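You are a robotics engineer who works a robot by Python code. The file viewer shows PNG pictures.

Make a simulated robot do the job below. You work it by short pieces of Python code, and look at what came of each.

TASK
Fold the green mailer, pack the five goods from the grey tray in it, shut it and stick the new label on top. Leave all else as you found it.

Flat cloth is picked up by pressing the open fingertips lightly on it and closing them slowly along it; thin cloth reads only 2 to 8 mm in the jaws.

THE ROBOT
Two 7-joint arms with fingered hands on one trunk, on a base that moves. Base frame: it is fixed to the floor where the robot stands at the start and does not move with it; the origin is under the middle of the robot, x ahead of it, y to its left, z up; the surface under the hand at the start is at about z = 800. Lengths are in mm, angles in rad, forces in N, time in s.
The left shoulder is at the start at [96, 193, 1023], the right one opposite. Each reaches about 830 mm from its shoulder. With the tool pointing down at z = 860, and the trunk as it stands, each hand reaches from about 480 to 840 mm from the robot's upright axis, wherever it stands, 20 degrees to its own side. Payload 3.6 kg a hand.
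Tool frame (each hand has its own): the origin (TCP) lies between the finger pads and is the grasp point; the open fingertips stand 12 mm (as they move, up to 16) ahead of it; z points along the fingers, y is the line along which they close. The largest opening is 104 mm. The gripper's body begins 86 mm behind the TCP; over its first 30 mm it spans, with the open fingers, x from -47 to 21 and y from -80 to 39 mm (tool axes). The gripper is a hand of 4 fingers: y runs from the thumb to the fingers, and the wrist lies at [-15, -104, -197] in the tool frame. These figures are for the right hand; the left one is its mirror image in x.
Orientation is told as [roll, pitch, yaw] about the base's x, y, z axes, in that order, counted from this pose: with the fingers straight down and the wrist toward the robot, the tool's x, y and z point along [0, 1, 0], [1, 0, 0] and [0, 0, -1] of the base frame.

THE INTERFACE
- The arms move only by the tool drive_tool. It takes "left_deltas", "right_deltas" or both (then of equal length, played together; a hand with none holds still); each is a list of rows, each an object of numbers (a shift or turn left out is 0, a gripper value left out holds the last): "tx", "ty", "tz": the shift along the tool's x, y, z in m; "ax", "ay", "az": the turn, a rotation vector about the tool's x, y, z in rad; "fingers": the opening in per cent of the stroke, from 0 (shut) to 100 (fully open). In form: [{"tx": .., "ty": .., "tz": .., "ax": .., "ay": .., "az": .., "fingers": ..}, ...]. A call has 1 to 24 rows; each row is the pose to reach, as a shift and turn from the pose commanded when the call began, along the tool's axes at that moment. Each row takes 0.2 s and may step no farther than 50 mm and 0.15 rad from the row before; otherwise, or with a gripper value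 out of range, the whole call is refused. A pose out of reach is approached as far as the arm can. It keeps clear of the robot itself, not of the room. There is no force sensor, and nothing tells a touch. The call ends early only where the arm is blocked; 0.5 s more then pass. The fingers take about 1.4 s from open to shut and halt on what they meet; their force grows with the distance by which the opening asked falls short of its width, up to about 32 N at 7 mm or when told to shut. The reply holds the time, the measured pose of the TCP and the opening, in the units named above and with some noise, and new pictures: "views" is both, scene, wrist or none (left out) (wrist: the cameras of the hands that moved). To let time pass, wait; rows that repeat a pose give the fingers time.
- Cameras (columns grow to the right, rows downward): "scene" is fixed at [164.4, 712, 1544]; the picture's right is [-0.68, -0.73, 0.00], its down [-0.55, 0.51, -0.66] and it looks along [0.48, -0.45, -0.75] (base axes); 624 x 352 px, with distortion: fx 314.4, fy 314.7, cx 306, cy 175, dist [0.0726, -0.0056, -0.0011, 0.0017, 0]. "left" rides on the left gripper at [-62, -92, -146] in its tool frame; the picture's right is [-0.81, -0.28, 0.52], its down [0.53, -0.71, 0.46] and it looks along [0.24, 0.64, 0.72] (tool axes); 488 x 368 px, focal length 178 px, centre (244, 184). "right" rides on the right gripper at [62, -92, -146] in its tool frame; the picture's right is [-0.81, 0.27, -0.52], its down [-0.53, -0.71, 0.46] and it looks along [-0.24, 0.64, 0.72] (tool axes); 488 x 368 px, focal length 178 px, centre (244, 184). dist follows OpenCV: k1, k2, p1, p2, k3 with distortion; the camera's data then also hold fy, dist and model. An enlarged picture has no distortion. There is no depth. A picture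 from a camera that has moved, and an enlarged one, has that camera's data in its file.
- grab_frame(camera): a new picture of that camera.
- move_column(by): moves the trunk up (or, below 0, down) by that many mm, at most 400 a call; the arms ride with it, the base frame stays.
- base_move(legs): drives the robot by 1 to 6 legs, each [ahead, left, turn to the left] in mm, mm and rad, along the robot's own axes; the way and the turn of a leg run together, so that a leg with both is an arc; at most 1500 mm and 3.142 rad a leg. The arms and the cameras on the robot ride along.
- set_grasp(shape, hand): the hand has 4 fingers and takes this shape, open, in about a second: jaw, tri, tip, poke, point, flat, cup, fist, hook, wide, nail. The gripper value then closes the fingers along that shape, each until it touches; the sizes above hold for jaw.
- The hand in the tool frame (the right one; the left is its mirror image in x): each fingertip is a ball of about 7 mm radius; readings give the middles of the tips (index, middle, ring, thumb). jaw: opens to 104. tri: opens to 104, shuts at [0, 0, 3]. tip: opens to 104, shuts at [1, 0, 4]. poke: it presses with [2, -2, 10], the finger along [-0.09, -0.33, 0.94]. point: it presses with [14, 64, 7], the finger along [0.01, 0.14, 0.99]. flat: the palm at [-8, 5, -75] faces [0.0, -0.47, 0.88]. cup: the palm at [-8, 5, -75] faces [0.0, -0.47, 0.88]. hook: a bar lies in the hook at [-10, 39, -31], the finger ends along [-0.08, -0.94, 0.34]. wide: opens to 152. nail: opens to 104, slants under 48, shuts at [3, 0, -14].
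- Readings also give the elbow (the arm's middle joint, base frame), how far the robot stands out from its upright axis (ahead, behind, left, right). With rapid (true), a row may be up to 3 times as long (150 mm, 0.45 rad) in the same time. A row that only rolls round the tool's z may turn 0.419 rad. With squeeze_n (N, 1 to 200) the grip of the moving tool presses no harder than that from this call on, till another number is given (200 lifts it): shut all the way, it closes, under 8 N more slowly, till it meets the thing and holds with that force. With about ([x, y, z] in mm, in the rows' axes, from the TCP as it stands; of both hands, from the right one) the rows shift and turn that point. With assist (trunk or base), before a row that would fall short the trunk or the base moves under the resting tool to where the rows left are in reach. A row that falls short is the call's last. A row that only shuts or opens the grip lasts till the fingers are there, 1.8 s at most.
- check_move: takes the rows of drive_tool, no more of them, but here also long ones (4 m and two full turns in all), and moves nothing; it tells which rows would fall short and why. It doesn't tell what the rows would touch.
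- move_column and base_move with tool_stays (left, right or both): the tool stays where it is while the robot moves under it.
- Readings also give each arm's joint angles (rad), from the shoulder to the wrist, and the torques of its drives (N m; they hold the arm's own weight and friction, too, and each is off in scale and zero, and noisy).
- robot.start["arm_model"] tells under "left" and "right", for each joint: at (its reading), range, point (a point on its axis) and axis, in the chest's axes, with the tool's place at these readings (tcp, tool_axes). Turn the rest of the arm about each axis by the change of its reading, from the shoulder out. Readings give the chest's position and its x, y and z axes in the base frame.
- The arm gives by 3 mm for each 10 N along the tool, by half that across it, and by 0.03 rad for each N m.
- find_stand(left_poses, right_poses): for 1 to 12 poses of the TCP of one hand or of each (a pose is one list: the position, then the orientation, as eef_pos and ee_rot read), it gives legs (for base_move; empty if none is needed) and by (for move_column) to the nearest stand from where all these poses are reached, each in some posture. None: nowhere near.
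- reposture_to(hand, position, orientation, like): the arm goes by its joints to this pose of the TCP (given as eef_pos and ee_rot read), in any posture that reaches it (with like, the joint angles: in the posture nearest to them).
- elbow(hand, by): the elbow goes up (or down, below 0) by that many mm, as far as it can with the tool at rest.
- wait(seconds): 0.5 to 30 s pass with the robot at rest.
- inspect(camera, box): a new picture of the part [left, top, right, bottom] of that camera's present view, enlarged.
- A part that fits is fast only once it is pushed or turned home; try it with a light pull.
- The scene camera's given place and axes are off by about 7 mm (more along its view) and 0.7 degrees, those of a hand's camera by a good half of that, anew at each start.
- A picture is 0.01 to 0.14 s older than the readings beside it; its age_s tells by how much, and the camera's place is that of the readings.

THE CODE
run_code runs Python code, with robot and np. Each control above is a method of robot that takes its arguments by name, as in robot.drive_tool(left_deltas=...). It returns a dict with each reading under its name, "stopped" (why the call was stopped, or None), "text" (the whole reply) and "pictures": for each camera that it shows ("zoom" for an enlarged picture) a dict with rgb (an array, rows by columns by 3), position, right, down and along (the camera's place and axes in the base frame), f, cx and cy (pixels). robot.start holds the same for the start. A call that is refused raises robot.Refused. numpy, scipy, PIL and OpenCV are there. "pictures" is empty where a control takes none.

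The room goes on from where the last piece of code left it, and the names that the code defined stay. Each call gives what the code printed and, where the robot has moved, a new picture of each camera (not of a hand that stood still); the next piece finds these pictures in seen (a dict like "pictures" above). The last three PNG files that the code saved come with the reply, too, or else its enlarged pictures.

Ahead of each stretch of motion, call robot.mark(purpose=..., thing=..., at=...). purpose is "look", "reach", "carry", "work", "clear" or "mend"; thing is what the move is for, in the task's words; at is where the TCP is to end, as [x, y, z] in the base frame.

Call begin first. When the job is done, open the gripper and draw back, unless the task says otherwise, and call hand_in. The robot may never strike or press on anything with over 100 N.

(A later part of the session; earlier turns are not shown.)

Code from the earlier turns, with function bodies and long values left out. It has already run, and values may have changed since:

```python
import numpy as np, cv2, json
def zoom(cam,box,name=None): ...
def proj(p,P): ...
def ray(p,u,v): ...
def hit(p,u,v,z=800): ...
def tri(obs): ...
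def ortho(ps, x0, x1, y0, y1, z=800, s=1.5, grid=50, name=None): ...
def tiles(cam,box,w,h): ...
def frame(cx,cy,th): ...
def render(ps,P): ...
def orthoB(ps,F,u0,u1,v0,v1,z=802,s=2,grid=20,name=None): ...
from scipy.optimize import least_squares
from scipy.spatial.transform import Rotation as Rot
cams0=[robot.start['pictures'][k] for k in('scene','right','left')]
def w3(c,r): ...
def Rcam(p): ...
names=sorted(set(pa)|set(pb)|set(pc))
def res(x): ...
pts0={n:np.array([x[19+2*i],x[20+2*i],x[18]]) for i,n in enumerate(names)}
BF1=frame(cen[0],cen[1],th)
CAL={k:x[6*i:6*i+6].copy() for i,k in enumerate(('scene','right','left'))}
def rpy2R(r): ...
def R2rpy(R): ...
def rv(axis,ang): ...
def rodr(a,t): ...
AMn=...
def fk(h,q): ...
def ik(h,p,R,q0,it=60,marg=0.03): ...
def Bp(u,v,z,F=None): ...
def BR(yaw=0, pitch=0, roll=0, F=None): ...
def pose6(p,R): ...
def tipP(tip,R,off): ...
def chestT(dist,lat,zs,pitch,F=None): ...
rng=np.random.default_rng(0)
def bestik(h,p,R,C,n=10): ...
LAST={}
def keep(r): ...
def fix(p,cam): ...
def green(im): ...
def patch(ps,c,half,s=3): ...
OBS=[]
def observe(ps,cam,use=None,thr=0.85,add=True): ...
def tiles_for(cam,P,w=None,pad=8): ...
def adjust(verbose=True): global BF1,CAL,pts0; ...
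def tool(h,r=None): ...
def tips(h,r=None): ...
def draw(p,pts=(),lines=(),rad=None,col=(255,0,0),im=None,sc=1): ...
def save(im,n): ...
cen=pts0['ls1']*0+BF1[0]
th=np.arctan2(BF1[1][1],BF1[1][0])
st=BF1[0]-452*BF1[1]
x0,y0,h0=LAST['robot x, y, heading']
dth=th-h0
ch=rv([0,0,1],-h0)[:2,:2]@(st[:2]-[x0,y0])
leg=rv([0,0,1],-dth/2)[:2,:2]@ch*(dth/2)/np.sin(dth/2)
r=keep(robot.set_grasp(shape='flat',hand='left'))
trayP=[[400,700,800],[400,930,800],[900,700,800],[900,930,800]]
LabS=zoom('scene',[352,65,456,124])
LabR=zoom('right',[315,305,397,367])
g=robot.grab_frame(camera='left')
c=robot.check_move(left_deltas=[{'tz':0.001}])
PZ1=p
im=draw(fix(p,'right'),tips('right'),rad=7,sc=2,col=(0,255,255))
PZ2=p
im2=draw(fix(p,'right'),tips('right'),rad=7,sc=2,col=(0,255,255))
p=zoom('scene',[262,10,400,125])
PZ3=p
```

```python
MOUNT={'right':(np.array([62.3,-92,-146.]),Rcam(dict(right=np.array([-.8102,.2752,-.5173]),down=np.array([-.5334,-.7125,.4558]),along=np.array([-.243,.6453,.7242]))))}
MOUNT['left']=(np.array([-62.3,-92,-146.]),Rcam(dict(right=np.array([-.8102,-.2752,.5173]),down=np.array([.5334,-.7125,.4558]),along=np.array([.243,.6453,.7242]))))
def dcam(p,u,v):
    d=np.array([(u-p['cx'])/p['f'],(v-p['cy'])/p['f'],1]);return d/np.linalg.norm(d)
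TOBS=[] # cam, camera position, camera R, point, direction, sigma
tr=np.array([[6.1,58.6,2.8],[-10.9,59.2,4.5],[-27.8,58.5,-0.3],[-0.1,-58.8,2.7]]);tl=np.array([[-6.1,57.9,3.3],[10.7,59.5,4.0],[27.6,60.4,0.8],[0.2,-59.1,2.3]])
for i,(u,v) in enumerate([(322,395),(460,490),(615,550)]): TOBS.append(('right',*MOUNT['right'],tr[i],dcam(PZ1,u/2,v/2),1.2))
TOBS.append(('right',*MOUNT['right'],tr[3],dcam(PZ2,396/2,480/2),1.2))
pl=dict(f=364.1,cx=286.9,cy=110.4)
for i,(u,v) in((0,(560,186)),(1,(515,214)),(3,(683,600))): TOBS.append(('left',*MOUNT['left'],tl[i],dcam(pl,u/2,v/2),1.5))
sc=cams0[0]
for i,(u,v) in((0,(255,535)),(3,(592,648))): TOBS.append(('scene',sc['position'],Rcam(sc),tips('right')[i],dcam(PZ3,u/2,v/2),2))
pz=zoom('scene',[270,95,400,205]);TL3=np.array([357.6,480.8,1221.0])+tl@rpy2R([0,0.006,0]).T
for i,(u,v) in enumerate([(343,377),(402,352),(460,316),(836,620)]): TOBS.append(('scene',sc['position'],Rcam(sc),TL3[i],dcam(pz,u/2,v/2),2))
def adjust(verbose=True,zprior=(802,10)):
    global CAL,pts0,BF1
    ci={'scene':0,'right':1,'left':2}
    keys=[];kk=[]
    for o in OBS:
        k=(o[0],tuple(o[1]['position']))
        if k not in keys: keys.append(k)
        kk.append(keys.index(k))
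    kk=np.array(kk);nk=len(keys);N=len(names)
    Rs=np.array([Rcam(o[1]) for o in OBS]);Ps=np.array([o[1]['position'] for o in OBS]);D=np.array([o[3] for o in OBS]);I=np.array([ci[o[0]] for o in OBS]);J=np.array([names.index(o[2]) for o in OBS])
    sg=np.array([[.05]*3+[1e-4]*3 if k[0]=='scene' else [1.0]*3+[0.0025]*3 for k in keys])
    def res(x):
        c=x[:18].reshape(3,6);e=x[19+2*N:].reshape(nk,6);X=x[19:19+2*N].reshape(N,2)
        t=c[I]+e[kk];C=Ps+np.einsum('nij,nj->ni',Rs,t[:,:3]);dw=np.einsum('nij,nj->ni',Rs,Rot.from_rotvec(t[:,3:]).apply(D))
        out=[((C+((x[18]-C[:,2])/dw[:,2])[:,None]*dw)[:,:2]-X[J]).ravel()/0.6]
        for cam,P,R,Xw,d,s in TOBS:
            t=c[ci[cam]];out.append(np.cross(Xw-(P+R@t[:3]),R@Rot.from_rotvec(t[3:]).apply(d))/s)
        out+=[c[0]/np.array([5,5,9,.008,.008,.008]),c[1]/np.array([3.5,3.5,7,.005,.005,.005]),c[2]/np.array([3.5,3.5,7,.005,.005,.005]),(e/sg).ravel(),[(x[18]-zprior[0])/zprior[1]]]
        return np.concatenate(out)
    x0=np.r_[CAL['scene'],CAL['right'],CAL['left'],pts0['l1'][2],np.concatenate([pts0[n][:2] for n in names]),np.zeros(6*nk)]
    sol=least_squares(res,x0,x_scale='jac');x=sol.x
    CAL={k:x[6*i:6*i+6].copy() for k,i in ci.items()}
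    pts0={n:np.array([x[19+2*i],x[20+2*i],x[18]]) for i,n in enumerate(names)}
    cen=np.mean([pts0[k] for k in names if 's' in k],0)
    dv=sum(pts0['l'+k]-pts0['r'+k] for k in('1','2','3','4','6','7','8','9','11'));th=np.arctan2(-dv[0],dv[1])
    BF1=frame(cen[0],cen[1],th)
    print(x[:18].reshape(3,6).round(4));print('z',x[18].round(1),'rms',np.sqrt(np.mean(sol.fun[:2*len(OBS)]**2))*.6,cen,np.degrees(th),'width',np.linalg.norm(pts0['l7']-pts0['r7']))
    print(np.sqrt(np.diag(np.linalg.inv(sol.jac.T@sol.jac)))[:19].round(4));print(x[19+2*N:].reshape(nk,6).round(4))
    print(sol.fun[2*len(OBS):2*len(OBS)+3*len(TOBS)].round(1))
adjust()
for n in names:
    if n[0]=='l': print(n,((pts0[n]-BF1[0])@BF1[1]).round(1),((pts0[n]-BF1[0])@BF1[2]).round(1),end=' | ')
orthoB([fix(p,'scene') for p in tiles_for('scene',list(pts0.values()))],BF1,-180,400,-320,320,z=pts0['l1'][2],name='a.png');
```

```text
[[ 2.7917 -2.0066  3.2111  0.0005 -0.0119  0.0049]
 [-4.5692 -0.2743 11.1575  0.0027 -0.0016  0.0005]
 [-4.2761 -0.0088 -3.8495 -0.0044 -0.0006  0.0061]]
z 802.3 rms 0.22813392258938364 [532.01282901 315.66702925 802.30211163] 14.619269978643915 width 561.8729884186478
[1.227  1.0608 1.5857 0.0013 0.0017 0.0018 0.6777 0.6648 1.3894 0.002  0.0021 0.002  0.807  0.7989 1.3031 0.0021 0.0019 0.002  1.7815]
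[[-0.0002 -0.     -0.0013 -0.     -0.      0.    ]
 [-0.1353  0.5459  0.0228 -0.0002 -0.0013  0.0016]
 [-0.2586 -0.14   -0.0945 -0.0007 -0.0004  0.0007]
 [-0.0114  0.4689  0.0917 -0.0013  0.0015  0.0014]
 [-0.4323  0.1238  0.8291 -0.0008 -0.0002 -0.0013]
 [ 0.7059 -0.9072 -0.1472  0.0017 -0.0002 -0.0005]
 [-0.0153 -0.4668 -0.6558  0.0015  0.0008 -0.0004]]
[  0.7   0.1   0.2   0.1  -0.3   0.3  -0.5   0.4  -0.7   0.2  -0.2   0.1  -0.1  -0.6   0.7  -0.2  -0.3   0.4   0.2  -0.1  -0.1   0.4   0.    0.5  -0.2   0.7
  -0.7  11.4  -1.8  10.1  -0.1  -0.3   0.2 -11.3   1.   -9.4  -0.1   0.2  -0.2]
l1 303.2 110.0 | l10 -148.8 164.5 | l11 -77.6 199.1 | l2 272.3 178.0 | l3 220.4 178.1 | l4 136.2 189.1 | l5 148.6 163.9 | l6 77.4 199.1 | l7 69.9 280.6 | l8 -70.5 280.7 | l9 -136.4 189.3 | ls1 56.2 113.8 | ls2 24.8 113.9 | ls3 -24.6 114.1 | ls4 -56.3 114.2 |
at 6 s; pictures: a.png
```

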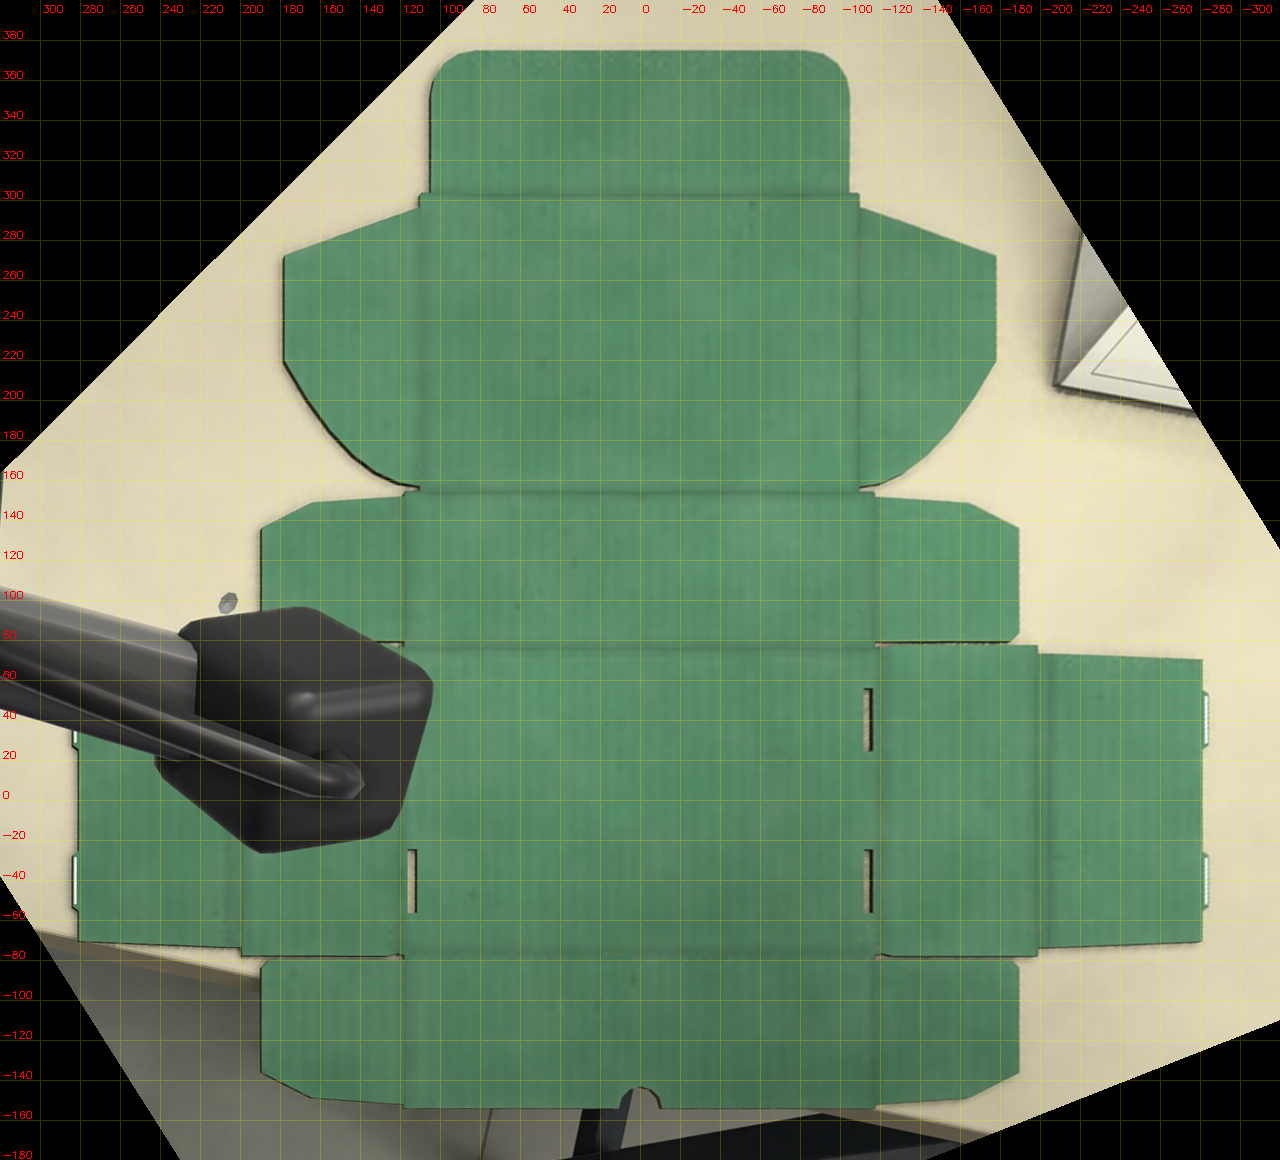

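```python
a,b=TOBS[-4],TOBS[-2]
TOBS[-4]=a[:3]+(b[3],)+a[4:];TOBS[-2]=b[:3]+(a[3],)+b[4:]
adjust()
def orthoT(ps,h,xpl,y0,y1,z0,z1,s=3):
    P0,R=tool(h);Y=y1-(np.arange(int((y1-y0)*s))+.5)/s;Z=z0+(np.arange(int((z1-z0)*s))+.5)/s
    P=P0+xpl*R[:,0]+Y[None,:,None]*R[:,1]+Z[:,None,None]*R[:,2]
    out=render(ps,P);o=out.copy()
    for y in range(y0,y1,20): c=int((y1-y)*s);cv2.line(o,(c,0),(c,9999),(255,255,0),1);cv2.putText(out,str(y),(c,12),0,.35,(255,0,0),1);cv2.putText(o,str(y),(c,12),0,.35,(255,0,0),1)
    for z in range(z0,z1,20): c=int((z-z0)*s);cv2.line(o,(0,c),(9999,c),(255,255,0),1);cv2.putText(out,str(z),(2,c),0,.35,(255,0,0),1);cv2.putText(o,str(z),(2,c),0,.35,(255,0,0),1)
    return cv2.addWeighted(out,.7,o,.3,0)
P0,R=tool('right');print(R.T@(cams0[0]['position']-P0))
save(orthoT([fix(PZ3,'scene')],'right',12,-160,100,-220,40),'a.png')
p=zoom('scene',[0,200,310,352]);save(draw(fix(p,'scene'),tips('left'),rad=7,sc=2),'b.png')
```

```text
[[ 2.9341 -2.0532  1.9181  0.0003 -0.0124  0.0049]
 [-4.553  -0.2658 10.9086  0.003  -0.0017  0.0006]
 [-4.4464  0.2044 -4.252  -0.0043 -0.0009  0.006 ]]
z 801.9 rms 0.22674091528059004 [532.11533156 315.90702425 801.91272941] 14.629508940867971 width 562.6598171646314
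[1.2289 1.0624 1.5864 0.0013 0.0017 0.0018 0.6778 0.6648 1.3895 0.002  0.0021 0.002  0.8071 0.7991 1.3035 0.0021 0.0019 0.002  1.7819]
[[-0.0001 -0.0006 -0.0002  0.     -0.      0.    ]
 [-0.1414  0.5971  0.165  -0.0004 -0.0012  0.0015]
 [-0.2431 -0.0488  0.0006 -0.0009 -0.0004  0.0007]
 [-0.0516  0.4964 -0.0086 -0.0014  0.0014  0.0014]
 [-0.3442  0.1709  0.7841 -0.0008 -0.0001 -0.0013]
 [ 0.4047 -0.7001 -0.2234  0.0017 -0.0005 -0.0005]
 [-0.0307 -0.6184 -0.802   0.0018  0.0007 -0.0003]]
[ 0.6  0.1  0.2  0.  -0.3  0.3 -0.5  0.4 -0.8  0.3 -0.2  0.2 -0.1 -0.5  0.5 -0.2 -0.1  0.2  0.4  0.  -0.2  0.4 -0.1  0.6 -0.2  0.6 -0.7  0.1 -0.3  0.2 -0.
 -0.3  0.2 -0.3 -0.5  0.2 -0.1  0.3 -0.3]
[ 411.59103243 -288.08788761 -369.64848307]
at 6 s; pictures: a.png, b.png
```

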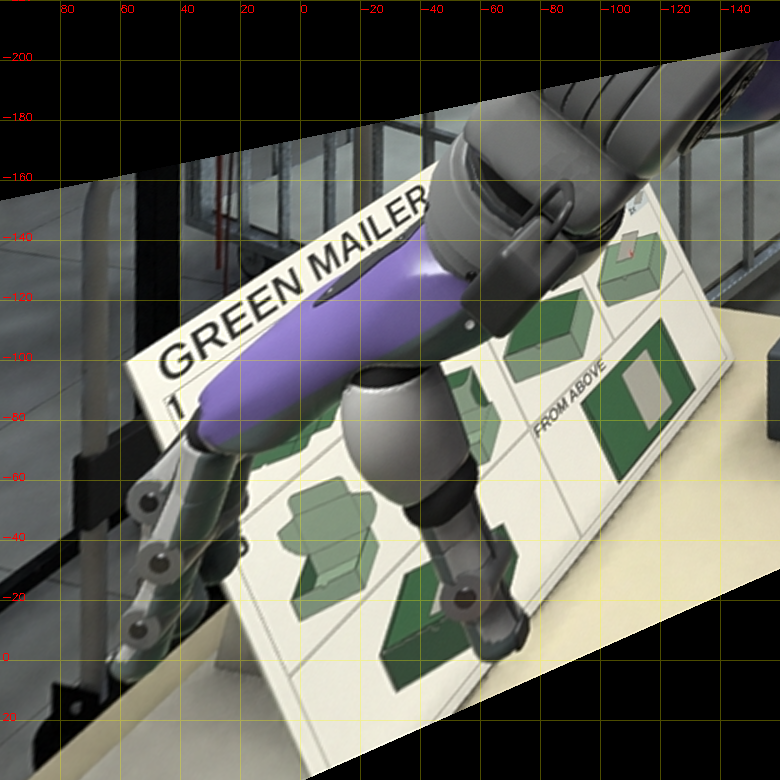

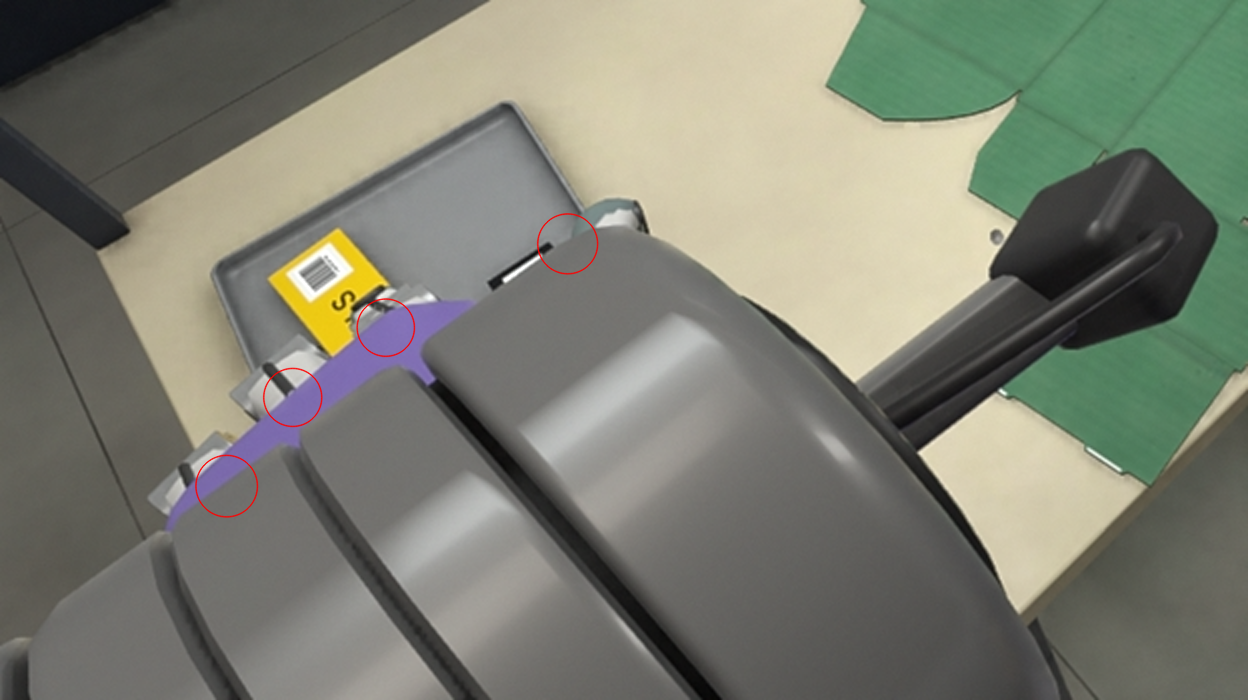

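```python
from scipy.spatial.transform import Slerp
from scipy.ndimage import gaussian_filter1d
T0=800.0
CMD={h:list(tool(h)) for h in('left','right')};GR={'left':None,'right':100}
def dense(keys,blend=25,off=(0,0,0)):
    # keys: list of (p,R); returns dense arrays of a corner-rounded path; off = tool point that goes straight
    off=np.array(off,float);P=[];Q=[]
    for (p0,R0_),(p1,R1_) in zip(keys[:-1],keys[1:]):
        a=Rot.from_matrix(R0_.T@R1_).as_rotvec();c0=p0+R0_@off;c1=p1+R1_@off
        n=max(2,int(max(np.linalg.norm(c1-c0),np.linalg.norm(a)*250)))
        t=np.arange(n)/n;P+=list(c0+t[:,None]*(c1-c0));Q+=list((Rot.from_matrix(R0_)*Rot.from_rotvec(t[:,None]*a)).as_matrix())
    P.append(keys[-1][0]+keys[-1][1]@off);Q.append(keys[-1][1]);P=np.array(P);Q=np.array(Q).reshape(-1,9)
    if blend and len(P)>8:
        def sm(A):
            m=min(len(A)-1,int(blend*2));E=np.vstack([2*A[0]-A[m:0:-1],A,2*A[-1]-A[-2:-m-2:-1]])
            return gaussian_filter1d(E,min(blend/2.,m/4.),axis=0,mode='nearest')[m:-m]
        P=sm(P);Q=sm(Q)
    U,_,Vt=np.linalg.svd(Q.reshape(-1,3,3));Q=U@Vt
    return P-Q@off,Q
def timed(keys,v=42,w=0.13,n=None,blend=25,off=(0,0,0),e0=1.5,e1=2.0):
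    P,Q=dense(keys,blend,off)
    dp=np.linalg.norm(np.diff(P,axis=0),axis=1);da=np.linalg.norm(Rot.from_matrix(np.transpose(Q[:-1],(0,2,1))@Q[1:]).as_rotvec(),axis=1)
    s=np.r_[0,np.cumsum(np.maximum(dp/v,da/w)+1e-9)]
    def prof(n):
        t=np.arange(n)+.5;u=np.minimum(1,np.minimum(t/e0 if e0 else 1,(n-t)/e1 if e1 else 1)*np.ones(n));return u
    m=1
    while prof(m).sum()<s[-1]: m+=1
    m=max(m,n or 1);u=prof(m);ss=np.cumsum(u)/u.sum()*s[-1]
    ix=np.interp(ss,s,np.arange(len(s)));sl=Slerp(np.arange(len(s)),Rot.from_matrix(Q))
    return [(np.array([np.interp(i,np.arange(len(s)),P[:,k]) for k in range(3)]),sl(min(i,len(s)-1)).as_matrix(),None) for i in ix]
def path(h,keys,start=None,**k):
    s=start or CMD[h];return timed([(s[0],s[1])]+[(a[0],a[1]) for a in keys],**k)
def withf(rows,f0,f1,i0=0,i1=None):
    n=len(rows);i1=n if i1 is None else (i1 if i1>0 else n+i1);i0=i0 if i0>=0 else n+i0
    return [(p,R,(f if i<i0 else f0+(f1-f0)*min(1,(i-i0+1)/(i1-i0)))) for i,(p,R,f) in enumerate(rows)]
def hold(row,n,f=None): return [(row[0],row[1],f)]*n
def torows(h,rows,base=None):
    p0,R0_=base or CMD[h];out=[]
    for p,R,f in rows:
        t=R0_.T@(p-p0)/1000;a=Rot.from_matrix(R0_.T@R).as_rotvec()
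        d=dict(zip(('tx','ty','tz','ax','ay','az'),[round(float(x),6) for x in np.r_[t,a]]))
        if f is not None: d['fingers']=float(np.clip(f,0,100))
        out.append(d)
    return out
def padded(L,Rr):
    n=max(len(L or []),len(Rr or []))
    return [None if not a else a+hold(a[-1],n-len(a)) for a in(L,Rr)]
def check(L=None,Rr=None):
    L,Rr=padded(L,Rr);n=len(L or Rr);ix=np.unique(np.round(np.linspace(0,n-1,min(n,24))).astype(int));kw={}
    if L: kw['left_deltas']=torows('left',[L[i] for i in ix])
    if Rr: kw['right_deltas']=torows('right',[Rr[i] for i in ix])
    t=robot.check_move(**kw)['text'];return '\n'.join(l for l in t.split('\n') if 'fingertips' not in l)
def toB(X,F=None):
    F=F or BF1;d=np.asarray(X)-F[0];return np.stack([d@F[1],d@F[2],d[...,2]-T0],-1)
def report(hs=('left','right')):
    for h in hs:
        p,R=tool(h);e=p-CMD[h][0];a=Rot.from_matrix(R@CMD[h][1].T).as_rotvec()
        print(h,'tcpB',toB(p).round(1),'err',e.round(1),a.round(3),'gap',LAST[h+'_finger_gap'],'tips',LAST[h+'_fingertips'])
        print('   tipsB',toB(tips(h)).round(1).tolist());print('   q',LAST[h+'_joint angles'],'tau',LAST[h+'_joint torques'],'elbowB',toB(np.array(LAST[h+'_elbow'])).round())
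    print('t',LAST['time'],'chest',LAST['chest position'])
def play(L=None,Rr=None,rep=True,**kw):
    L,Rr=padded(L,Rr);n=len(L or Rr);k=int(np.ceil(n/24));cuts=np.round(np.linspace(0,n,k+1)).astype(int)
    for a,b in zip(cuts[:-1],cuts[1:]):
        args=dict(kw)
        if L: args['left_deltas']=torows('left',L[a:b])
        if Rr: args['right_deltas']=torows('right',Rr[a:b])
        r=keep(robot.drive_tool(**args))
        for h,rows in(('left',L),('right',Rr)):
            if rows: CMD[h]=[rows[b-1][0].copy(),rows[b-1][1].copy()]
        if r['stopped'] or 'short' in r['text']:
            print('STOP',r['text'])
            for h,rows in(('left',L),('right',Rr)):
                if rows: CMD[h]=list(tool(h))
            raise RuntimeError('stopped')
    if rep: report([h for h,x in(('left',L),('right',Rr)) if x])
    return r
def sync(h,g=0.6):
    p,R=tool(h);CMD[h][0]=CMD[h][0]+g*(p-CMD[h][0]);CMD[h][1]=Rot.from_rotvec(g*Rot.from_matrix(R@CMD[h][1].T).as_rotvec()).as_matrix()@CMD[h][1]
FL=np.array([11.8,101.2,-13.4]);FR=FL*[-1,1,1]
def Lf(u,v,z,yaw,pitch=15,roll=0): return tipP(Bp(u,v,z),BR(yaw,pitch,roll),FL)
def Rf(u,v,z,yaw,pitch=15,roll=0): return tipP(Bp(u,v,z),BR(yaw,pitch,roll),FR)
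def J(u,v,z,yaw,pitch=0,roll=0): return Bp(u,v,z),BR(yaw,pitch,roll)
def arcF(phi,r=57,o=8):
    f=np.radians(phi);return -76.5-r*np.cos(f)-o*np.sin(f),1+r*np.sin(f)-o*np.cos(f)
for yaw,pit in((-30,15),(-45,15),(-30,5),(-45,5)):
    pre=Lf(-180,105,-28,yaw,pit)
    L=path('left',[Lf(-195,150,60,yaw,pit),pre,Lf(-133,80,-26,yaw,pit)]+[Lf(arcF(a)[0],80,arcF(a)[1],yaw,pit) for a in range(0,126,25)],off=FL,blend=10)
    Rr=path('right',[J(35,-10,60,70),J(35,-10,14,70)])
    print(yaw,pit,len(L),len(Rr),toB(pre[0]+pre[1]@[15,-104,-197]).round(),check(L,Rr))
```

```text
-30 15 22 13 [-391.  231.   96.] left hand would fall short: row 7, 8, 9, 10, 11, 12, 13, 14, 15, 16, 17, 18, 19, 20, 21, 22 (row 7: joint 4 at its end (1 is at the shoulder); short by 40.0 mm and 0.035 rad; another posture of the arm reaches the last pose; with assist the robot looks for a place from which the rows are in reach)
right hand would fall short: row 11, 12, 13, 14, 15, 16, 17 (row 11: joint 7 at its end (1 is at the shoulder); short by 18.0 mm and 0.052 rad; another posture of the arm reaches the last pose; with assist the robot looks for a place from which the rows are in reach)
-45 15 21 13 [-351.  281.   96.] left hand would fall short: row 8, 9, 10, 11, 12, 13 (row 8: joint 4 at its end (1 is at the shoulder); short by 33.0 mm and 0.052 rad; another posture of the arm reaches the last pose; with assist the robot looks for a place from which the rows are in reach)
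right hand would fall short: row 11, 12, 13, 14, 15, 16, 17 (row 11: joint 7 at its end (1 is at the shoulder); short by 18.0 mm and 0.052 rad; another posture of the arm reaches the last pose; with assist the robot looks for a place from which the rows are in reach)
-30 5 21 13 [-369.  218.  137.] left hand would fall short: row 6, 7, 8, 9, 10, 11, 12, 13, 14, 15, 16, 17, 18, 19, 20, 21 (row 6: joint 4 at its end (1 is at the shoulder); short by 7.0 mm and 0.0 rad; another posture of the arm reaches the last pose; with assist the robot looks for a place from which the rows are in reach)
right hand would fall short: row 11, 12, 13, 14, 15, 16, 17 (row 11: joint 7 at its end (1 is at the shoulder); short by 18.0 mm and 0.052 rad; another posture of the arm reaches the last pose; with assist the robot looks for a place from which the rows are in reach)
-45 5 21 13 [-334.  263.  137.] left hand would fall short: row 8, 9, 10, 11, 12, 13, 14, 15, 16, 17, 18, 19, 20, 21 (row 8: joint 4 at its end (1 is at the shoulder); short by 43.0 mm and 0.07 rad; another posture of the arm reaches the last pose; with assist the robot looks for a place from which the rows are in reach)
right hand would fall short: row 11, 12, 13, 14, 15, 16, 17 (row 11: joint 7 at its end (1 is at the shoulder); short by 18.0 mm and 0.052 rad; another posture of the arm reaches the last pose; with assist the robot looks for a place from which the rows are in reach)
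at 6 s; pictures: scene
```

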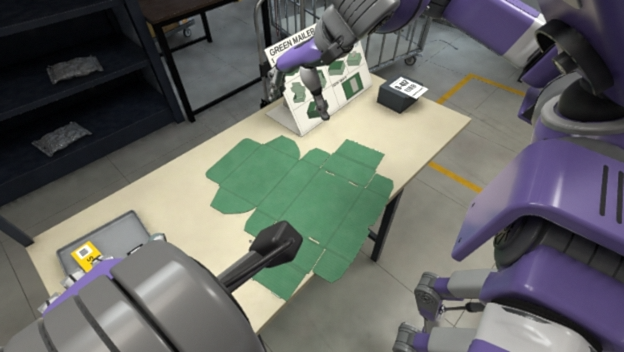

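```python
def chest():
    M=np.array(LAST['chest axes']).T;U,_,Vt=np.linalg.svd(M);return np.array(LAST['chest position']),U@Vt
def allik(h,p,R,C=None,n=40):
    C=C or chest();pc_=C[1].T@(p-C[0]);Rc=C[1].T@R;m=AMn[h];out=[]
    for k in range(n):
        q0=rng.uniform(m['rng'][:,0],m['rng'][:,1])*0.8;q0[3]=1.5;q0[0]=rng.uniform(-.5,2);q0[1]=rng.uniform(0,1.5)
        q,e=ik(h,pc_,Rc,q0,it=50)
        if e<2e-3:
            P=fk(h,q)[2];out.append((np.minimum(q-m['rng'][:,0],m['rng'][:,1]-q).min(),q,toB(C[0]+C[1]@P[3])))
    return out
def showik(h,pose,tag,n=50):
    o=allik(h,*pose,n=n);print(tag)
    for sg in(1,-1):
        oo=sorted([a for a in o if np.sign(a[1][5])==sg],key=lambda a:-a[0])
        for a in oo[:1]+oo[len(oo)//2:len(oo)//2+1]: print('   %.2f'%a[0],a[1].round(2),a[2].round())
print('shoulders',toB(chest()[0]+chest()[1]@[20,192.6,0]))
for tag,pose in(('pre',Lf(-170,100,-28,-40,12)),('front',Lf(-55,80,53,-40,12)),('back0',Lf(120,95,9,-90)),('back1',Lf(55,95,53,-100)),('side0',Lf(-40,260,9,-90)),('side1',Lf(0,70,90,-90,0)),('squeeze',J(0,115,30,-90)),('pinchF',J(-76,0,55,0))): showik('left',pose,'L '+tag)
for tag,pose in(('press70',J(35,-10,14,70)),('press45',J(35,-10,14,45)),('pinchF',J(-76,40,55,0)),('pinchUp',J(-76,40,125,0)),('straddle',J(-35,20,14,0)),('side0',Rf(-40,-260,9,90)),('squeeze',J(0,-115,30,90))): showik('right',pose,'R '+tag)
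```

```text
shoulders [-394.31652502  188.41169117  419.4142318 ]
L pre
   0.30 [ 0.08  1.21 -1.04  2.22  2.25  0.48 -1.68] [-422.  472.  289.]
   0.03 [-0.33 -0.37  0.51  2.22 -2.17  1.28  1.61] [-576.   89.  184.]
   0.30 [-0.53  0.63 -0.12  2.22  0.72 -0.37 -0.56] [-581.  369.  244.]
   0.30 [ 0.32  1.25 -1.31  2.22 -0.95 -0.56  1.57] [-397.  475.  293.]
L front
   0.15 [-0.12  0.48 -0.05  2.36 -2.45  0.94  2.75] [-509.  331.  165.]
   0.03 [ 0.03 -0.37  0.41  2.36 -2.51  1.54  1.98] [-478.   86.  135.]
   0.15 [-0.11  0.12  0.13  2.36  0.73 -1.2  -0.73] [-521.  230.  136.]
   0.15 [ 0.43  1.21 -0.92  2.36  0.06 -0.58  0.79] [-373.  472.  288.]
L back0
L back1
   0.70 [ 1.64  0.66 -1.87  0.85 -0.45  1.23  1.13] [-148.  357.  325.]
   0.26 [ 1.11  0.39 -0.23  0.85 -1.82  1.75  1.37] [-184.  299.  216.]
   0.53 [ 1.46  0.67 -1.43  0.85  2.33 -1.32 -1.88] [-163.  359.  294.]
   0.37 [ 1.15  0.49 -0.49  0.85  1.57 -1.64 -1.75] [-184.  322.  229.]
L side0
   0.75 [ 1.32  1.08 -1.61  0.98 -0.5   1.25  0.94] [-257.  449.  313.]
   0.45 [ 0.77  0.88 -0.42  0.98 -1.26  1.55  1.19] [-294.  421.  235.]
   0.62 [ 0.96  1.02 -0.92  0.98  2.23 -1.39 -2.04] [-282.  442.  273.]
   0.45 [ 0.77  0.88 -0.42  0.98  1.88 -1.55 -1.95] [-294.  422.  236.]
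L side1
   0.77 [ 1.32  1.   -1.15  1.74 -1.38  1.1   2.1 ] [-235.  436.  311.]
   0.49 [ 0.88  0.72 -0.45  1.74 -1.72  1.52  2.11] [-259.  384.  216.]
   0.77 [ 1.21  0.97 -1.    1.74  1.7  -1.17 -1.03] [-241.  431.  293.]
   0.35 [ 0.82  0.6  -0.29  1.74  1.31 -1.66 -1.06] [-262.  356.  190.]
L squeeze
   0.88 [ 1.6   0.85 -1.65  1.64 -1.27  0.8   2.1 ] [-183.  403.  332.]
   0.49 [ 0.85  0.5  -0.46  1.64 -1.92  1.51  2.08] [-249.  327.  179.]
   0.88 [ 1.2   0.79 -1.08  1.64  1.57 -1.1  -0.99] [-215.  392.  262.]
   0.55 [ 1.84  0.8  -2.01  1.64  2.12 -0.63 -1.16] [-162.  394.  376.]
L pinchF
   0.29 [ 1.93  0.29 -2.17  2.21 -2.58  1.47 -0.94] [-89. 254. 388.]
   0.22 [ 2.11  0.14 -2.35  2.21 -2.51  1.33 -0.73] [-83. 211. 442.]
   0.30 [ 0.37 -0.02 -0.66  2.21 -0.41 -1.65  0.5 ] [-381.  165.  107.]
   0.22 [ 0.81  0.35 -1.08  2.21 -0.05 -1.79  1.1 ] [-263.  272.  147.]
R press70
   0.42 [ 0.97  0.34 -0.73  1.57 -2.2   1.22  2.59] [-218. -283.  176.]
   0.21 [ 0.75 -0.12 -0.14  1.57 -2.65  1.58  2.17] [-263. -156.  138.]
   0.95 [ 1.43  0.56 -1.47  1.57  1.28 -0.76 -0.29] [-155. -339.  277.]
   0.73 [ 0.96  0.33 -0.72  1.57  0.94 -1.23 -0.56] [-219. -282.  175.]
R press45
   0.41 [ 1.43  0.58 -1.54  1.73 -2.39  0.81 -2.59] [-159. -344.  277.]
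   0.03 [ 0.77  0.21 -0.56  1.73 -2.65  1.28  2.97] [-264. -247.  140.]
   0.79 [ 1.    0.45 -0.94  1.73  0.65 -1.09  0.15] [-218. -311.  188.]
   0.76 [ 0.89  0.36 -0.77  1.73  0.59 -1.17  0.02] [-238. -288.  164.]
R pinchF
   0.23 [ 1.67  0.24 -1.9   2.09 -2.63  1.64 -1.17] [-104. -246.  317.]
   0.03 [ 1.37  0.3  -1.62  2.09 -2.83  1.77 -1.46] [-145. -262.  243.]
   0.30 [ 0.43 -0.11 -0.77  2.09 -0.49 -1.66  0.58] [-369. -144.  112.]
   0.03 [ 0.21 -0.37 -0.59  2.09 -0.67 -1.46  0.27] [-428.  -68.  135.]
R pinchUp
   0.31 [ 2.33  0.01 -2.21  2.2  -2.21  1.27 -0.75] [ -97. -177.  512.]
   0.06 [ 0.62 -0.12 -0.83  2.2   2.72  1.94 -2.55] [-311. -140.  123.]
   0.21 [ 1.69  0.27 -1.69  2.2   0.62 -1.8   1.87] [-101. -253.  330.]
   0.03 [ 0.38 -0.37 -0.68  2.2  -0.67 -1.75  0.26] [-381.  -67.  135.]
R straddle
   0.15 [ 2.07  0.   -2.42  1.94 -2.48  1.15 -0.74] [ -83. -180.  427.]
   0.03 [ 0.55  0.04 -0.76  1.94  2.83  1.54 -2.43] [-330. -190.  113.]
   0.50 [ 1.52  0.34 -1.81  1.94  0.37 -1.5   1.79] [-127. -276.  279.]
   0.29 [ 0.42 -0.11 -0.62  1.94 -0.43 -1.47  0.52] [-366. -145.  112.]
R side0
   0.78 [ 1.32  1.07 -1.6   1.01 -0.52  1.23  0.97] [-259. -458.  313.]
   0.50 [ 0.79  0.9  -0.5   1.01 -1.21  1.51  1.2 ] [-296. -434.  240.]
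   0.62 [ 0.93  1.   -0.85  1.01  2.18 -1.39 -2.  ] [-287. -448.  267.]
   0.27 [ 0.71  0.7  -0.03  1.01  1.54 -1.73 -1.9 ] [-297. -397.  199.]
R squeeze
   0.87 [ 1.55  0.82 -1.59  1.63 -1.33  0.83  2.13] [-184. -407.  322.]
   0.59 [ 0.92  0.56 -0.6   1.63 -1.85  1.42  2.12] [-241. -350.  194.]
   0.88 [ 1.33  0.8  -1.26  1.63  1.65 -1.   -0.97] [-203. -402.  283.]
   0.69 [ 1.    0.64 -0.74  1.63  1.38 -1.31 -0.99] [-233. -368.  214.]
at 6 s; pictures: none, as the robot has not moved
```

```python
def wr(h,row): return toB(row[0]+row[1]@[15 if h=='left' else -15,-104.4,-197.3])
def frontarc(phis,pit=15):
    out=[]
    for a in phis:
        yaw=np.interp(a,[0,100],[-40,-60]);R=BR(yaw,pit)
        ring=np.array([32,91,-17.5]);u,z=arcF(a)
        out.append(tipP(Bp(u,np.interp(a,[0,100],[93,85]),z),R,ring))
    return out
for pit in(15,20):
    L=path('left',[Lf(-150,290,120,-45,pit),Lf(-185,150,10,-42,pit),Lf(-178,108,-26,-40,pit),Lf(-135,72,-24,-40,pit)],off=FL,blend=25)
    L2=path('left',frontarc(range(0,126,12),pit),start=L[-1],v=25,blend=6,off=FL)
    sh=np.array([-394,188,419])
    print(pit,len(L),len(L2),min(np.linalg.norm(wr('left',r)-sh) for r in L),min(np.linalg.norm(wr('left',r)-sh) for r in L2),check(L+L2))
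```

```text
15 18 8 308.636250846148 288.4125472154158 every row is in reach
20 19 8 314.3632599806152 306.4410512727057 every row is in reach
at 6 s; pictures: scene
```

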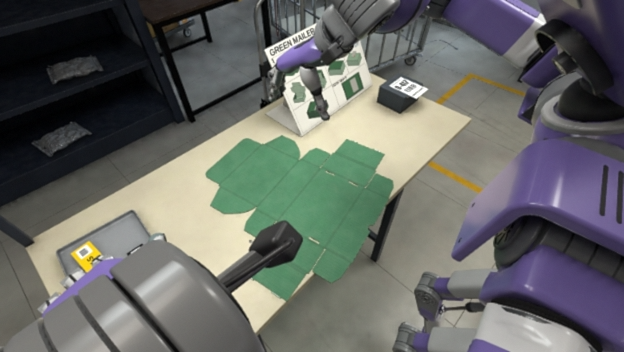

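```python
def mark(purpose,thing,p): robot.mark(purpose=purpose,thing=thing,at=[round(float(a),1) for a in p])
tgt=J(35,-10,110,70)
mark('reach','green mailer',Bp(35,-10,12))
r=keep(robot.reposture_to(hand='right',position=[float(a) for a in tgt[0]],orientation=[float(a) for a in R2rpy(tgt[1])],like=[1.43,0.56,-1.47,1.57,1.28,-0.76,-0.29]))
print(r['stopped']);CMD['right']=[tgt[0],tgt[1]];report()
```

```text
None
left tcpB [-93.8 474.6 422.2] err [-0.1  0.1  0. ] [ 0.002  0.    -0.   ] gap 0.0 tips [[-12.5, 93.1, -21.2], [10.9, 105.9, -18.4], [33.9, 96.9, -24.3], [-40.5, 56.0, -46.6]]
   tipsB [[-0.7, 461.8, 443.0], [12.2, 485.1, 440.2], [3.3, 508.1, 446.1], [-37.7, 433.9, 468.6]]
   q [0.538, 1.388, 0.794, 1.831, 1.482, -1.876, 0.133] tau [5.13, 13.72, 5.35, -0.79, 0.09, 0.79, -0.06] elbowB [-367.  499.  387.]
right tcpB [ 34.1  -9.3 110.8] err [-1.   0.4  0.8] [ 0.002 -0.001  0.004] gap 103.9 tips [[6.1, 58.6, 2.8], [-10.9, 59.2, 4.5], [-27.6, 60.3, 0.3], [-0.1, -58.8, 2.7]]
   tipsB [[48.2, 47.9, 108.1], [64.4, 42.7, 106.4], [80.5, 38.1, 110.6], [14.3, -64.7, 108.0]]
   q [1.55, 0.611, -1.361, 1.733, 1.33, -0.946, -0.18] tau [22.81, 0.37, 10.79, 1.53, 0.04, 0.95, -0.07] elbowB [-145. -356.  314.]
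t 10.6 chest [133.0, 207.6, 1227.5]
at 11 s; pictures: scene, right
```

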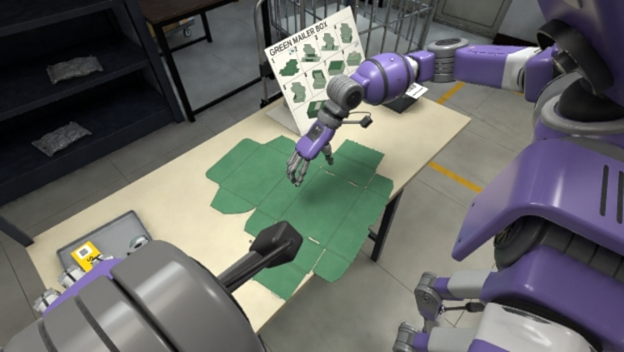

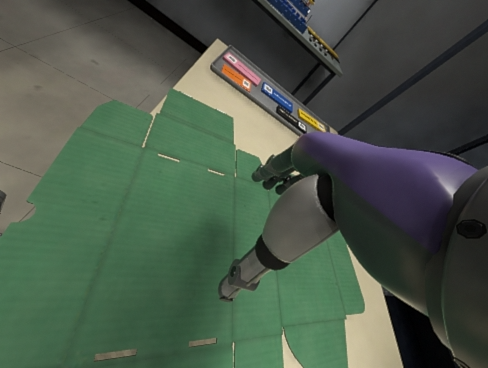

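```python
FL=np.array([10.9,105.9,-18.4]);FR=FL*[-1,1,1];RING=np.array([33.9,96.9,-24.3]);IDX=np.array([-12.5,93.1,-21.2])
observe(tiles_for('right',list(pts0.values()),w=140),'right',thr=0.93,add=False)
sync('right',.5);sync('left',.5)
pit=15
L=path('left',[Lf(-150,290,120,-45,pit),Lf(-185,150,10,-42,pit),Lf(-178,108,-26,-40,pit),Lf(-136,70,-24,-40,pit)],off=FL,blend=25)
Rr=path('right',[J(28,-10,11,70)],v=20,e1=4)
print(check(L,Rr))
mark('reach','green mailer front wall',L[-1][0])
play(L,Rr);
```

```text
every row is in reach
left tcpB [-218.1  125.3  -71.5] err [-0.7  0.9 -2.3] [ 0.002  0.002 -0.001] gap 0.0 tips [[-10.9, 94.0, -21.2], [10.9, 105.9, -18.4], [32.7, 96.8, -22.9], [-40.5, 56.0, -46.6]]
   tipsB [[-159.8, 62.0, -26.9], [-136.4, 70.8, -26.6], [-130.0, 93.9, -24.5], [-211.9, 67.2, -12.2]]
   q [-0.412, 0.223, 0.024, 2.149, 0.956, -0.668, -1.054] tau [-2.33, 0.97, 0.71, 4.2, 0.77, 0.8, -0.13] elbowB [-598.  261.  193.]
right tcpB [30.7 -9.6 13.1] err [2.5 1.1 2.1] [ 0.01  -0.006  0.003] gap 103.8 tips [[6.1, 58.6, 2.8], [-11.1, 59.7, 4.3], [-27.6, 60.3, 0.3], [-0.1, -58.8, 2.7]]
   tipsB [[44.8, 47.7, 10.9], [61.4, 42.9, 9.5], [77.1, 37.8, 13.6], [10.8, -64.9, 9.8]]
   q [1.388, 0.567, -1.417, 1.585, 1.25, -0.77, -0.295] tau [17.61, 0.52, 6.93, 1.45, -0.02, 0.37, -0.04] elbowB [-164. -342.  269.]
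t 14.8 chest [132.6, 207.5, 1227.5]
at 15 s; pictures: scene, right, left, 236_zoom.png, 237_zoom.png, 238_zoom.png
```

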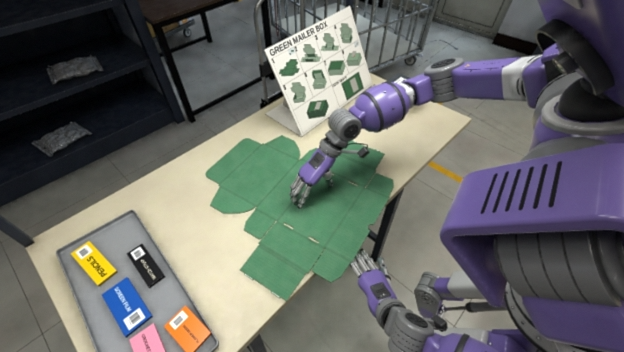

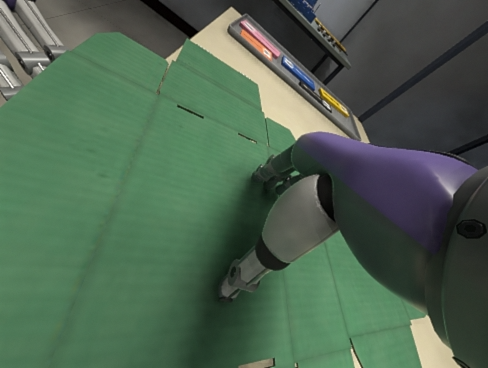

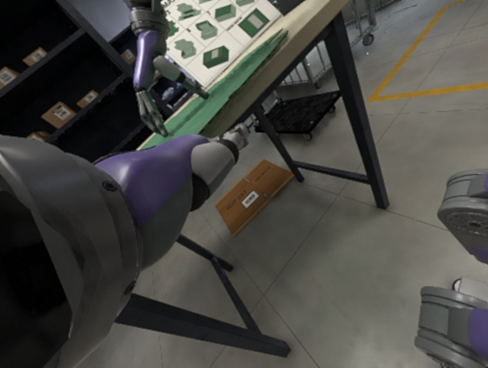

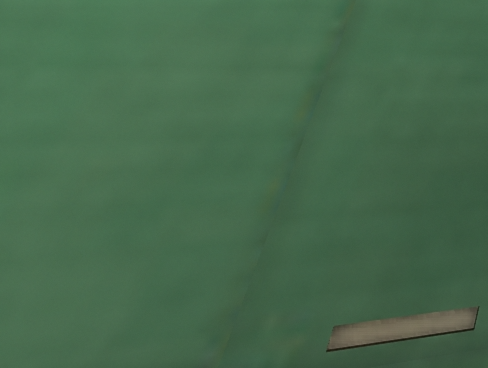

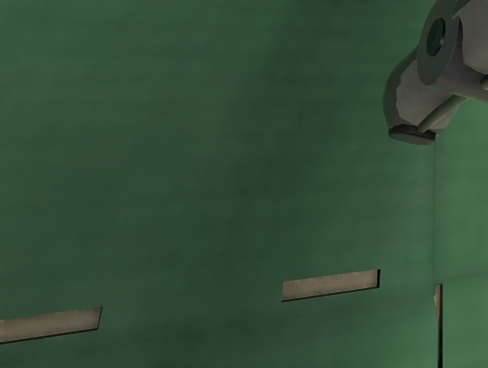

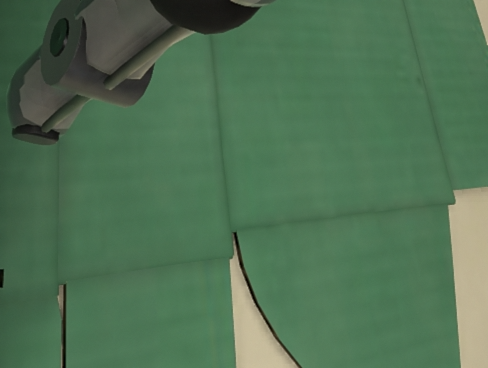

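```python
def frontarc(phis,pit=15):
    out=[]
    for a in phis:
        yaw=np.interp(a,[0,100],[-40,-58]);R=BR(yaw,pit);u,z=arcF(a)
        out.append(tipP(Bp(u,np.interp(a,[0,100],[93,85]),z),R,RING))
    return out
L=path('left',frontarc([0,12,24,36,48,60,72,84,96,106,115]),v=20,blend=6,off=RING)
print(len(L),check(L))
mark('work','green mailer front wall',L[-1][0])
play(L)
pA=zoom('scene',[255,150,425,305],'a.png')
L=path('left',frontarc([100,85,70,58]),v=22,blend=6,off=RING)
play(L)
pB=zoom('scene',[255,150,425,305],'b.png')
```

```text
9 every row is in reach
left tcpB [-135.9  141.3    5.7] err [-1.3 -0.1 -1.8] [ 0.004 -0.001 -0.005] gap 0.0 tips [[-10.9, 94.0, -21.2], [10.9, 105.9, -18.4], [31.6, 94.9, -21.0], [-40.5, 56.0, -46.6]]
   tipsB [[-100.5, 62.8, 50.3], [-75.5, 63.9, 50.7], [-63.8, 84.4, 50.5], [-148.4, 84.1, 65.0]]
   q [-0.044, 0.504, 0.035, 2.192, 1.136, -1.049, -0.901] tau [6.05, 2.17, 3.37, 6.18, 1.14, 2.23, 0.09] elbowB [-491.  341.  162.]
t 17.1 chest [132.6, 207.7, 1227.3]
left tcpB [-194.7  134.3   -3. ] err [0.5 0.4 0.5] [0.007 0.001 0.   ] gap 0.0 tips [[-10.9, 94.0, -21.2], [10.9, 105.9, -18.4], [32.3, 101.0, -32.5], [-40.5, 56.0, -46.6]]
   tipsB [[-148.8, 61.3, 41.3], [-124.2, 65.8, 41.8], [-113.0, 85.8, 54.3], [-199.2, 75.7, 56.1]]
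   q [-0.325, 0.387, 0.089, 2.328, 1.012, -0.915, -0.909] tau [-1.24, 1.71, 1.92, 4.97, 0.89, 0.79, -0.14] elbowB [-566.  308.  187.]
t 18.8 chest [132.9, 207.6, 1227.1]
at 19 s; pictures: scene, right, left, a.png, b.png
```

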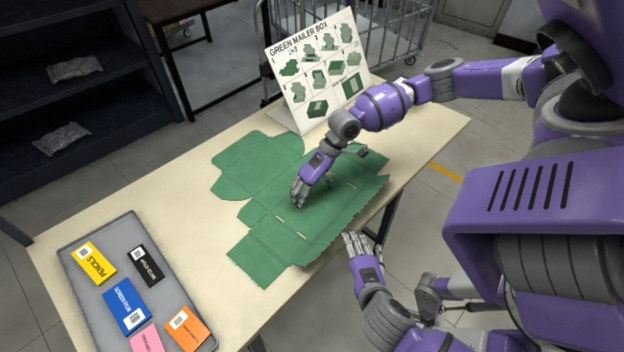

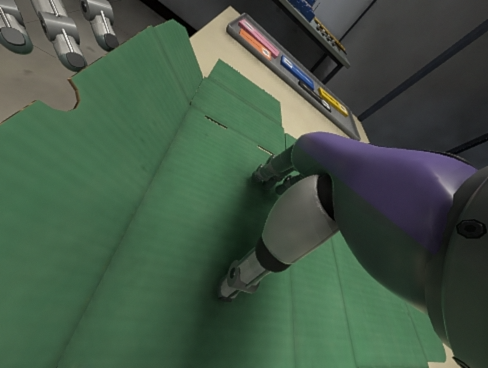

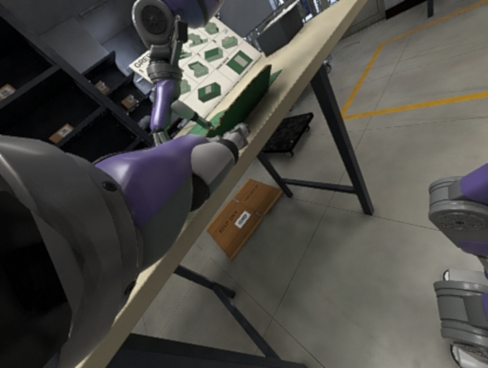

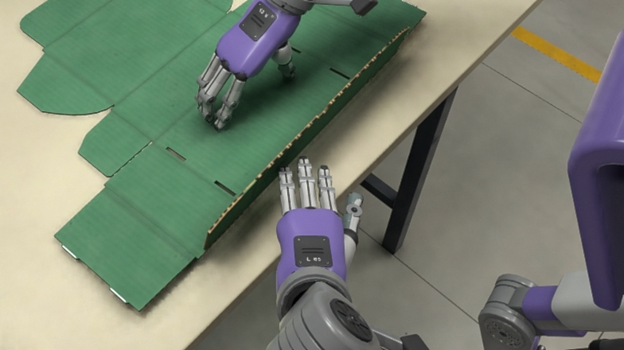

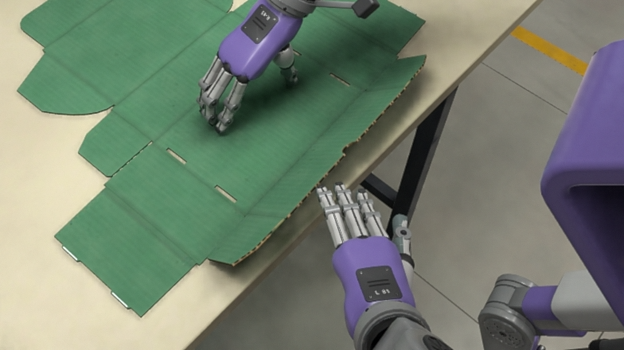

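```python
PAN={}
def addp(n,par,poly,hp=None,ha=None): PAN[n]=dict(par=par,poly=np.array([list(a)+[0] for a in poly],float),hp=None if hp is None else np.array(list(hp)+[0.]),ha=None if ha is None else np.array(list(ha)+[0.]))
addp('base',None,[(-76.5,-120),(76.5,-120),(76.5,120),(-76.5,120)])
addp('F','base',[(-76.5,-117.5),(-154,-117.5),(-154,-10.5),(-147,-8),(-143.5,0),(-147,8),(-154,10.5),(-154,117.5),(-76.5,117.5)],(-76.5,0),(0,1))
addp('B','base',[(76.5,-117.5),(154,-117.5),(154,117.5),(76.5,117.5)],(76.5,0),(0,-1))
addp('lid','B',[(154,-110),(303,-110),(303,110),(154,110)],(154,0),(0,-1))
addp('tuck','lid',[(302.5,-105),(353,-105),(364,-102),(372,-94),(375,-83),(375,83),(372,94),(364,102),(353,105),(302.5,105)],(302.5,0),(0,-1))
for s,S in((1,'L'),(-1,'R')):
    ear=[(78.5,117.5),(78.5,185),(82.5,189.2),(136.3,189.2),(148.8,164.3),(152,117.5)]
    addp('eF'+S,'F',[(-a,s*b) for a,b in ear],(0,s*117.5),(s,0))
    addp('eB'+S,'B',[(a,s*b) for a,b in ear],(0,s*117.5),(s,0))
    addp('s'+S,'base',[(-77.5,s*120),(-77.5,s*199.3),(77.5,s*199.3),(77.5,s*120)],(0,s*120),(s,0))
    addp('p'+S,'s'+S,[(-73.5,s*199.3),(-73.5,s*205.3),(73.5,s*205.3),(73.5,s*199.3)],(0,s*199.3),(s,0))
    addp('i'+S,'p'+S,[(a,s*b) for a,b in[(-73.5,205.3),(-70.3,281),(-55,281),(-53,284),(-28,284),(-26,281),(26,281),(28,284),(53,284),(55,281),(70.3,281),(73.5,205.3)]],(0,s*205.3),(s,0))
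    addp('f'+S,'lid',[(a,s*b) for a,b in[(156.5,109),(158,120),(163,132),(173,144),(185,155),(202,167),(220.4,178),(272.3,178),(296.5,109)]],(0,s*109),(s,0))
ST=dict(x=BF1[0][0],y=BF1[0][1],th=np.degrees(np.arctan2(BF1[1][1],BF1[1][0])),z=802.0,rx=0.,ry=0.,**{n:0. for n in PAN if n!='base'})
def xf(st):
    R=rv([0,0,1],np.radians(st['th']))@rv([0,1,0],np.radians(st['ry']))@rv([1,0,0],np.radians(st['rx']))
    T={'base':(R,np.array([st['x'],st['y'],st['z']]))}
    for n,a in PAN.items():
        if a['par'] is None: continue
        Rp,tp=T[a['par']];Ri=rodr(a['ha'],np.radians(st[n]));T[n]=(Rp@Ri,tp+Rp@(a['hp']-Ri@a['hp']))
    return T
def PP(st,n,u,v,w=0,T=None):
    R,t=(T or xf(st))[n];return R@np.array([u,v,w],float)+t
def wire(st):
    T=xf(st);out=[]
    for n,a in PAN.items():
        P=a['poly']@T[n][0].T+T[n][1];out.append(np.vstack([P,P[:1]]))
    for s in(1,-1):
        for t in(1,-1): out.append(np.array([PP(st,'base',t*u,s*v,0,T) for u,v in((24.7,111.8),(56.3,111.8),(56.3,116.2),(24.7,116.2),(24.7,111.8))]))
    return out
def fitst(st,free,obs,prior=None,show=True):
    # obs: (picture, col, row, panel, u, v)
    def mk(x): s=dict(st);s.update(zip(free,x));return s
    def res(x):
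        s=mk(x);T=xf(s);out=[]
        for p,c,r,n,u,v in obs:
            X=PP(s,n,u,v,0,T);d=ray(p,c,r);out+=list(np.cross(X-p['position'],d))
        return np.r_[out,[(a-st[k])/(prior or {}).get(k,200) for k,a in zip(free,x)]]
    sol=least_squares(res,[st[k] for k in free]);s=mk(sol.x)
    if show: print({k:round(float(s[k]),1) for k in free},'res',np.linalg.norm(sol.fun[:3*len(obs)].reshape(-1,3),axis=1).round(1))
    return s
def setframe(st):
    global BF1
    BF1=frame(st['x'],st['y'],np.radians(st['th']))
def view(cam,box,name=None,st=None,sc=2,hands=()):
    p=fix(zoom(cam,box) if box else robot.grab_frame(camera=cam)['pictures'][cam],cam)
    im=draw(p,lines=wire(st) if st else (),sc=sc,col=(255,0,255))
    for h in hands: im=draw(p,tips(h),rad=7,im=im,sc=sc,col=(0,255,255))
    if name: save(im,name)
    p['im']=im
    return p
fA=fix(pA,'scene');fB=fix(pB,'scene')
save(draw(fA,sc=2),'a.png');save(draw(fB,sc=2),'b.png')
pR=view('right',[0,0,300,226],'c.png')
```

```text
at 19 s; pictures: a.png, b.png, c.png
```

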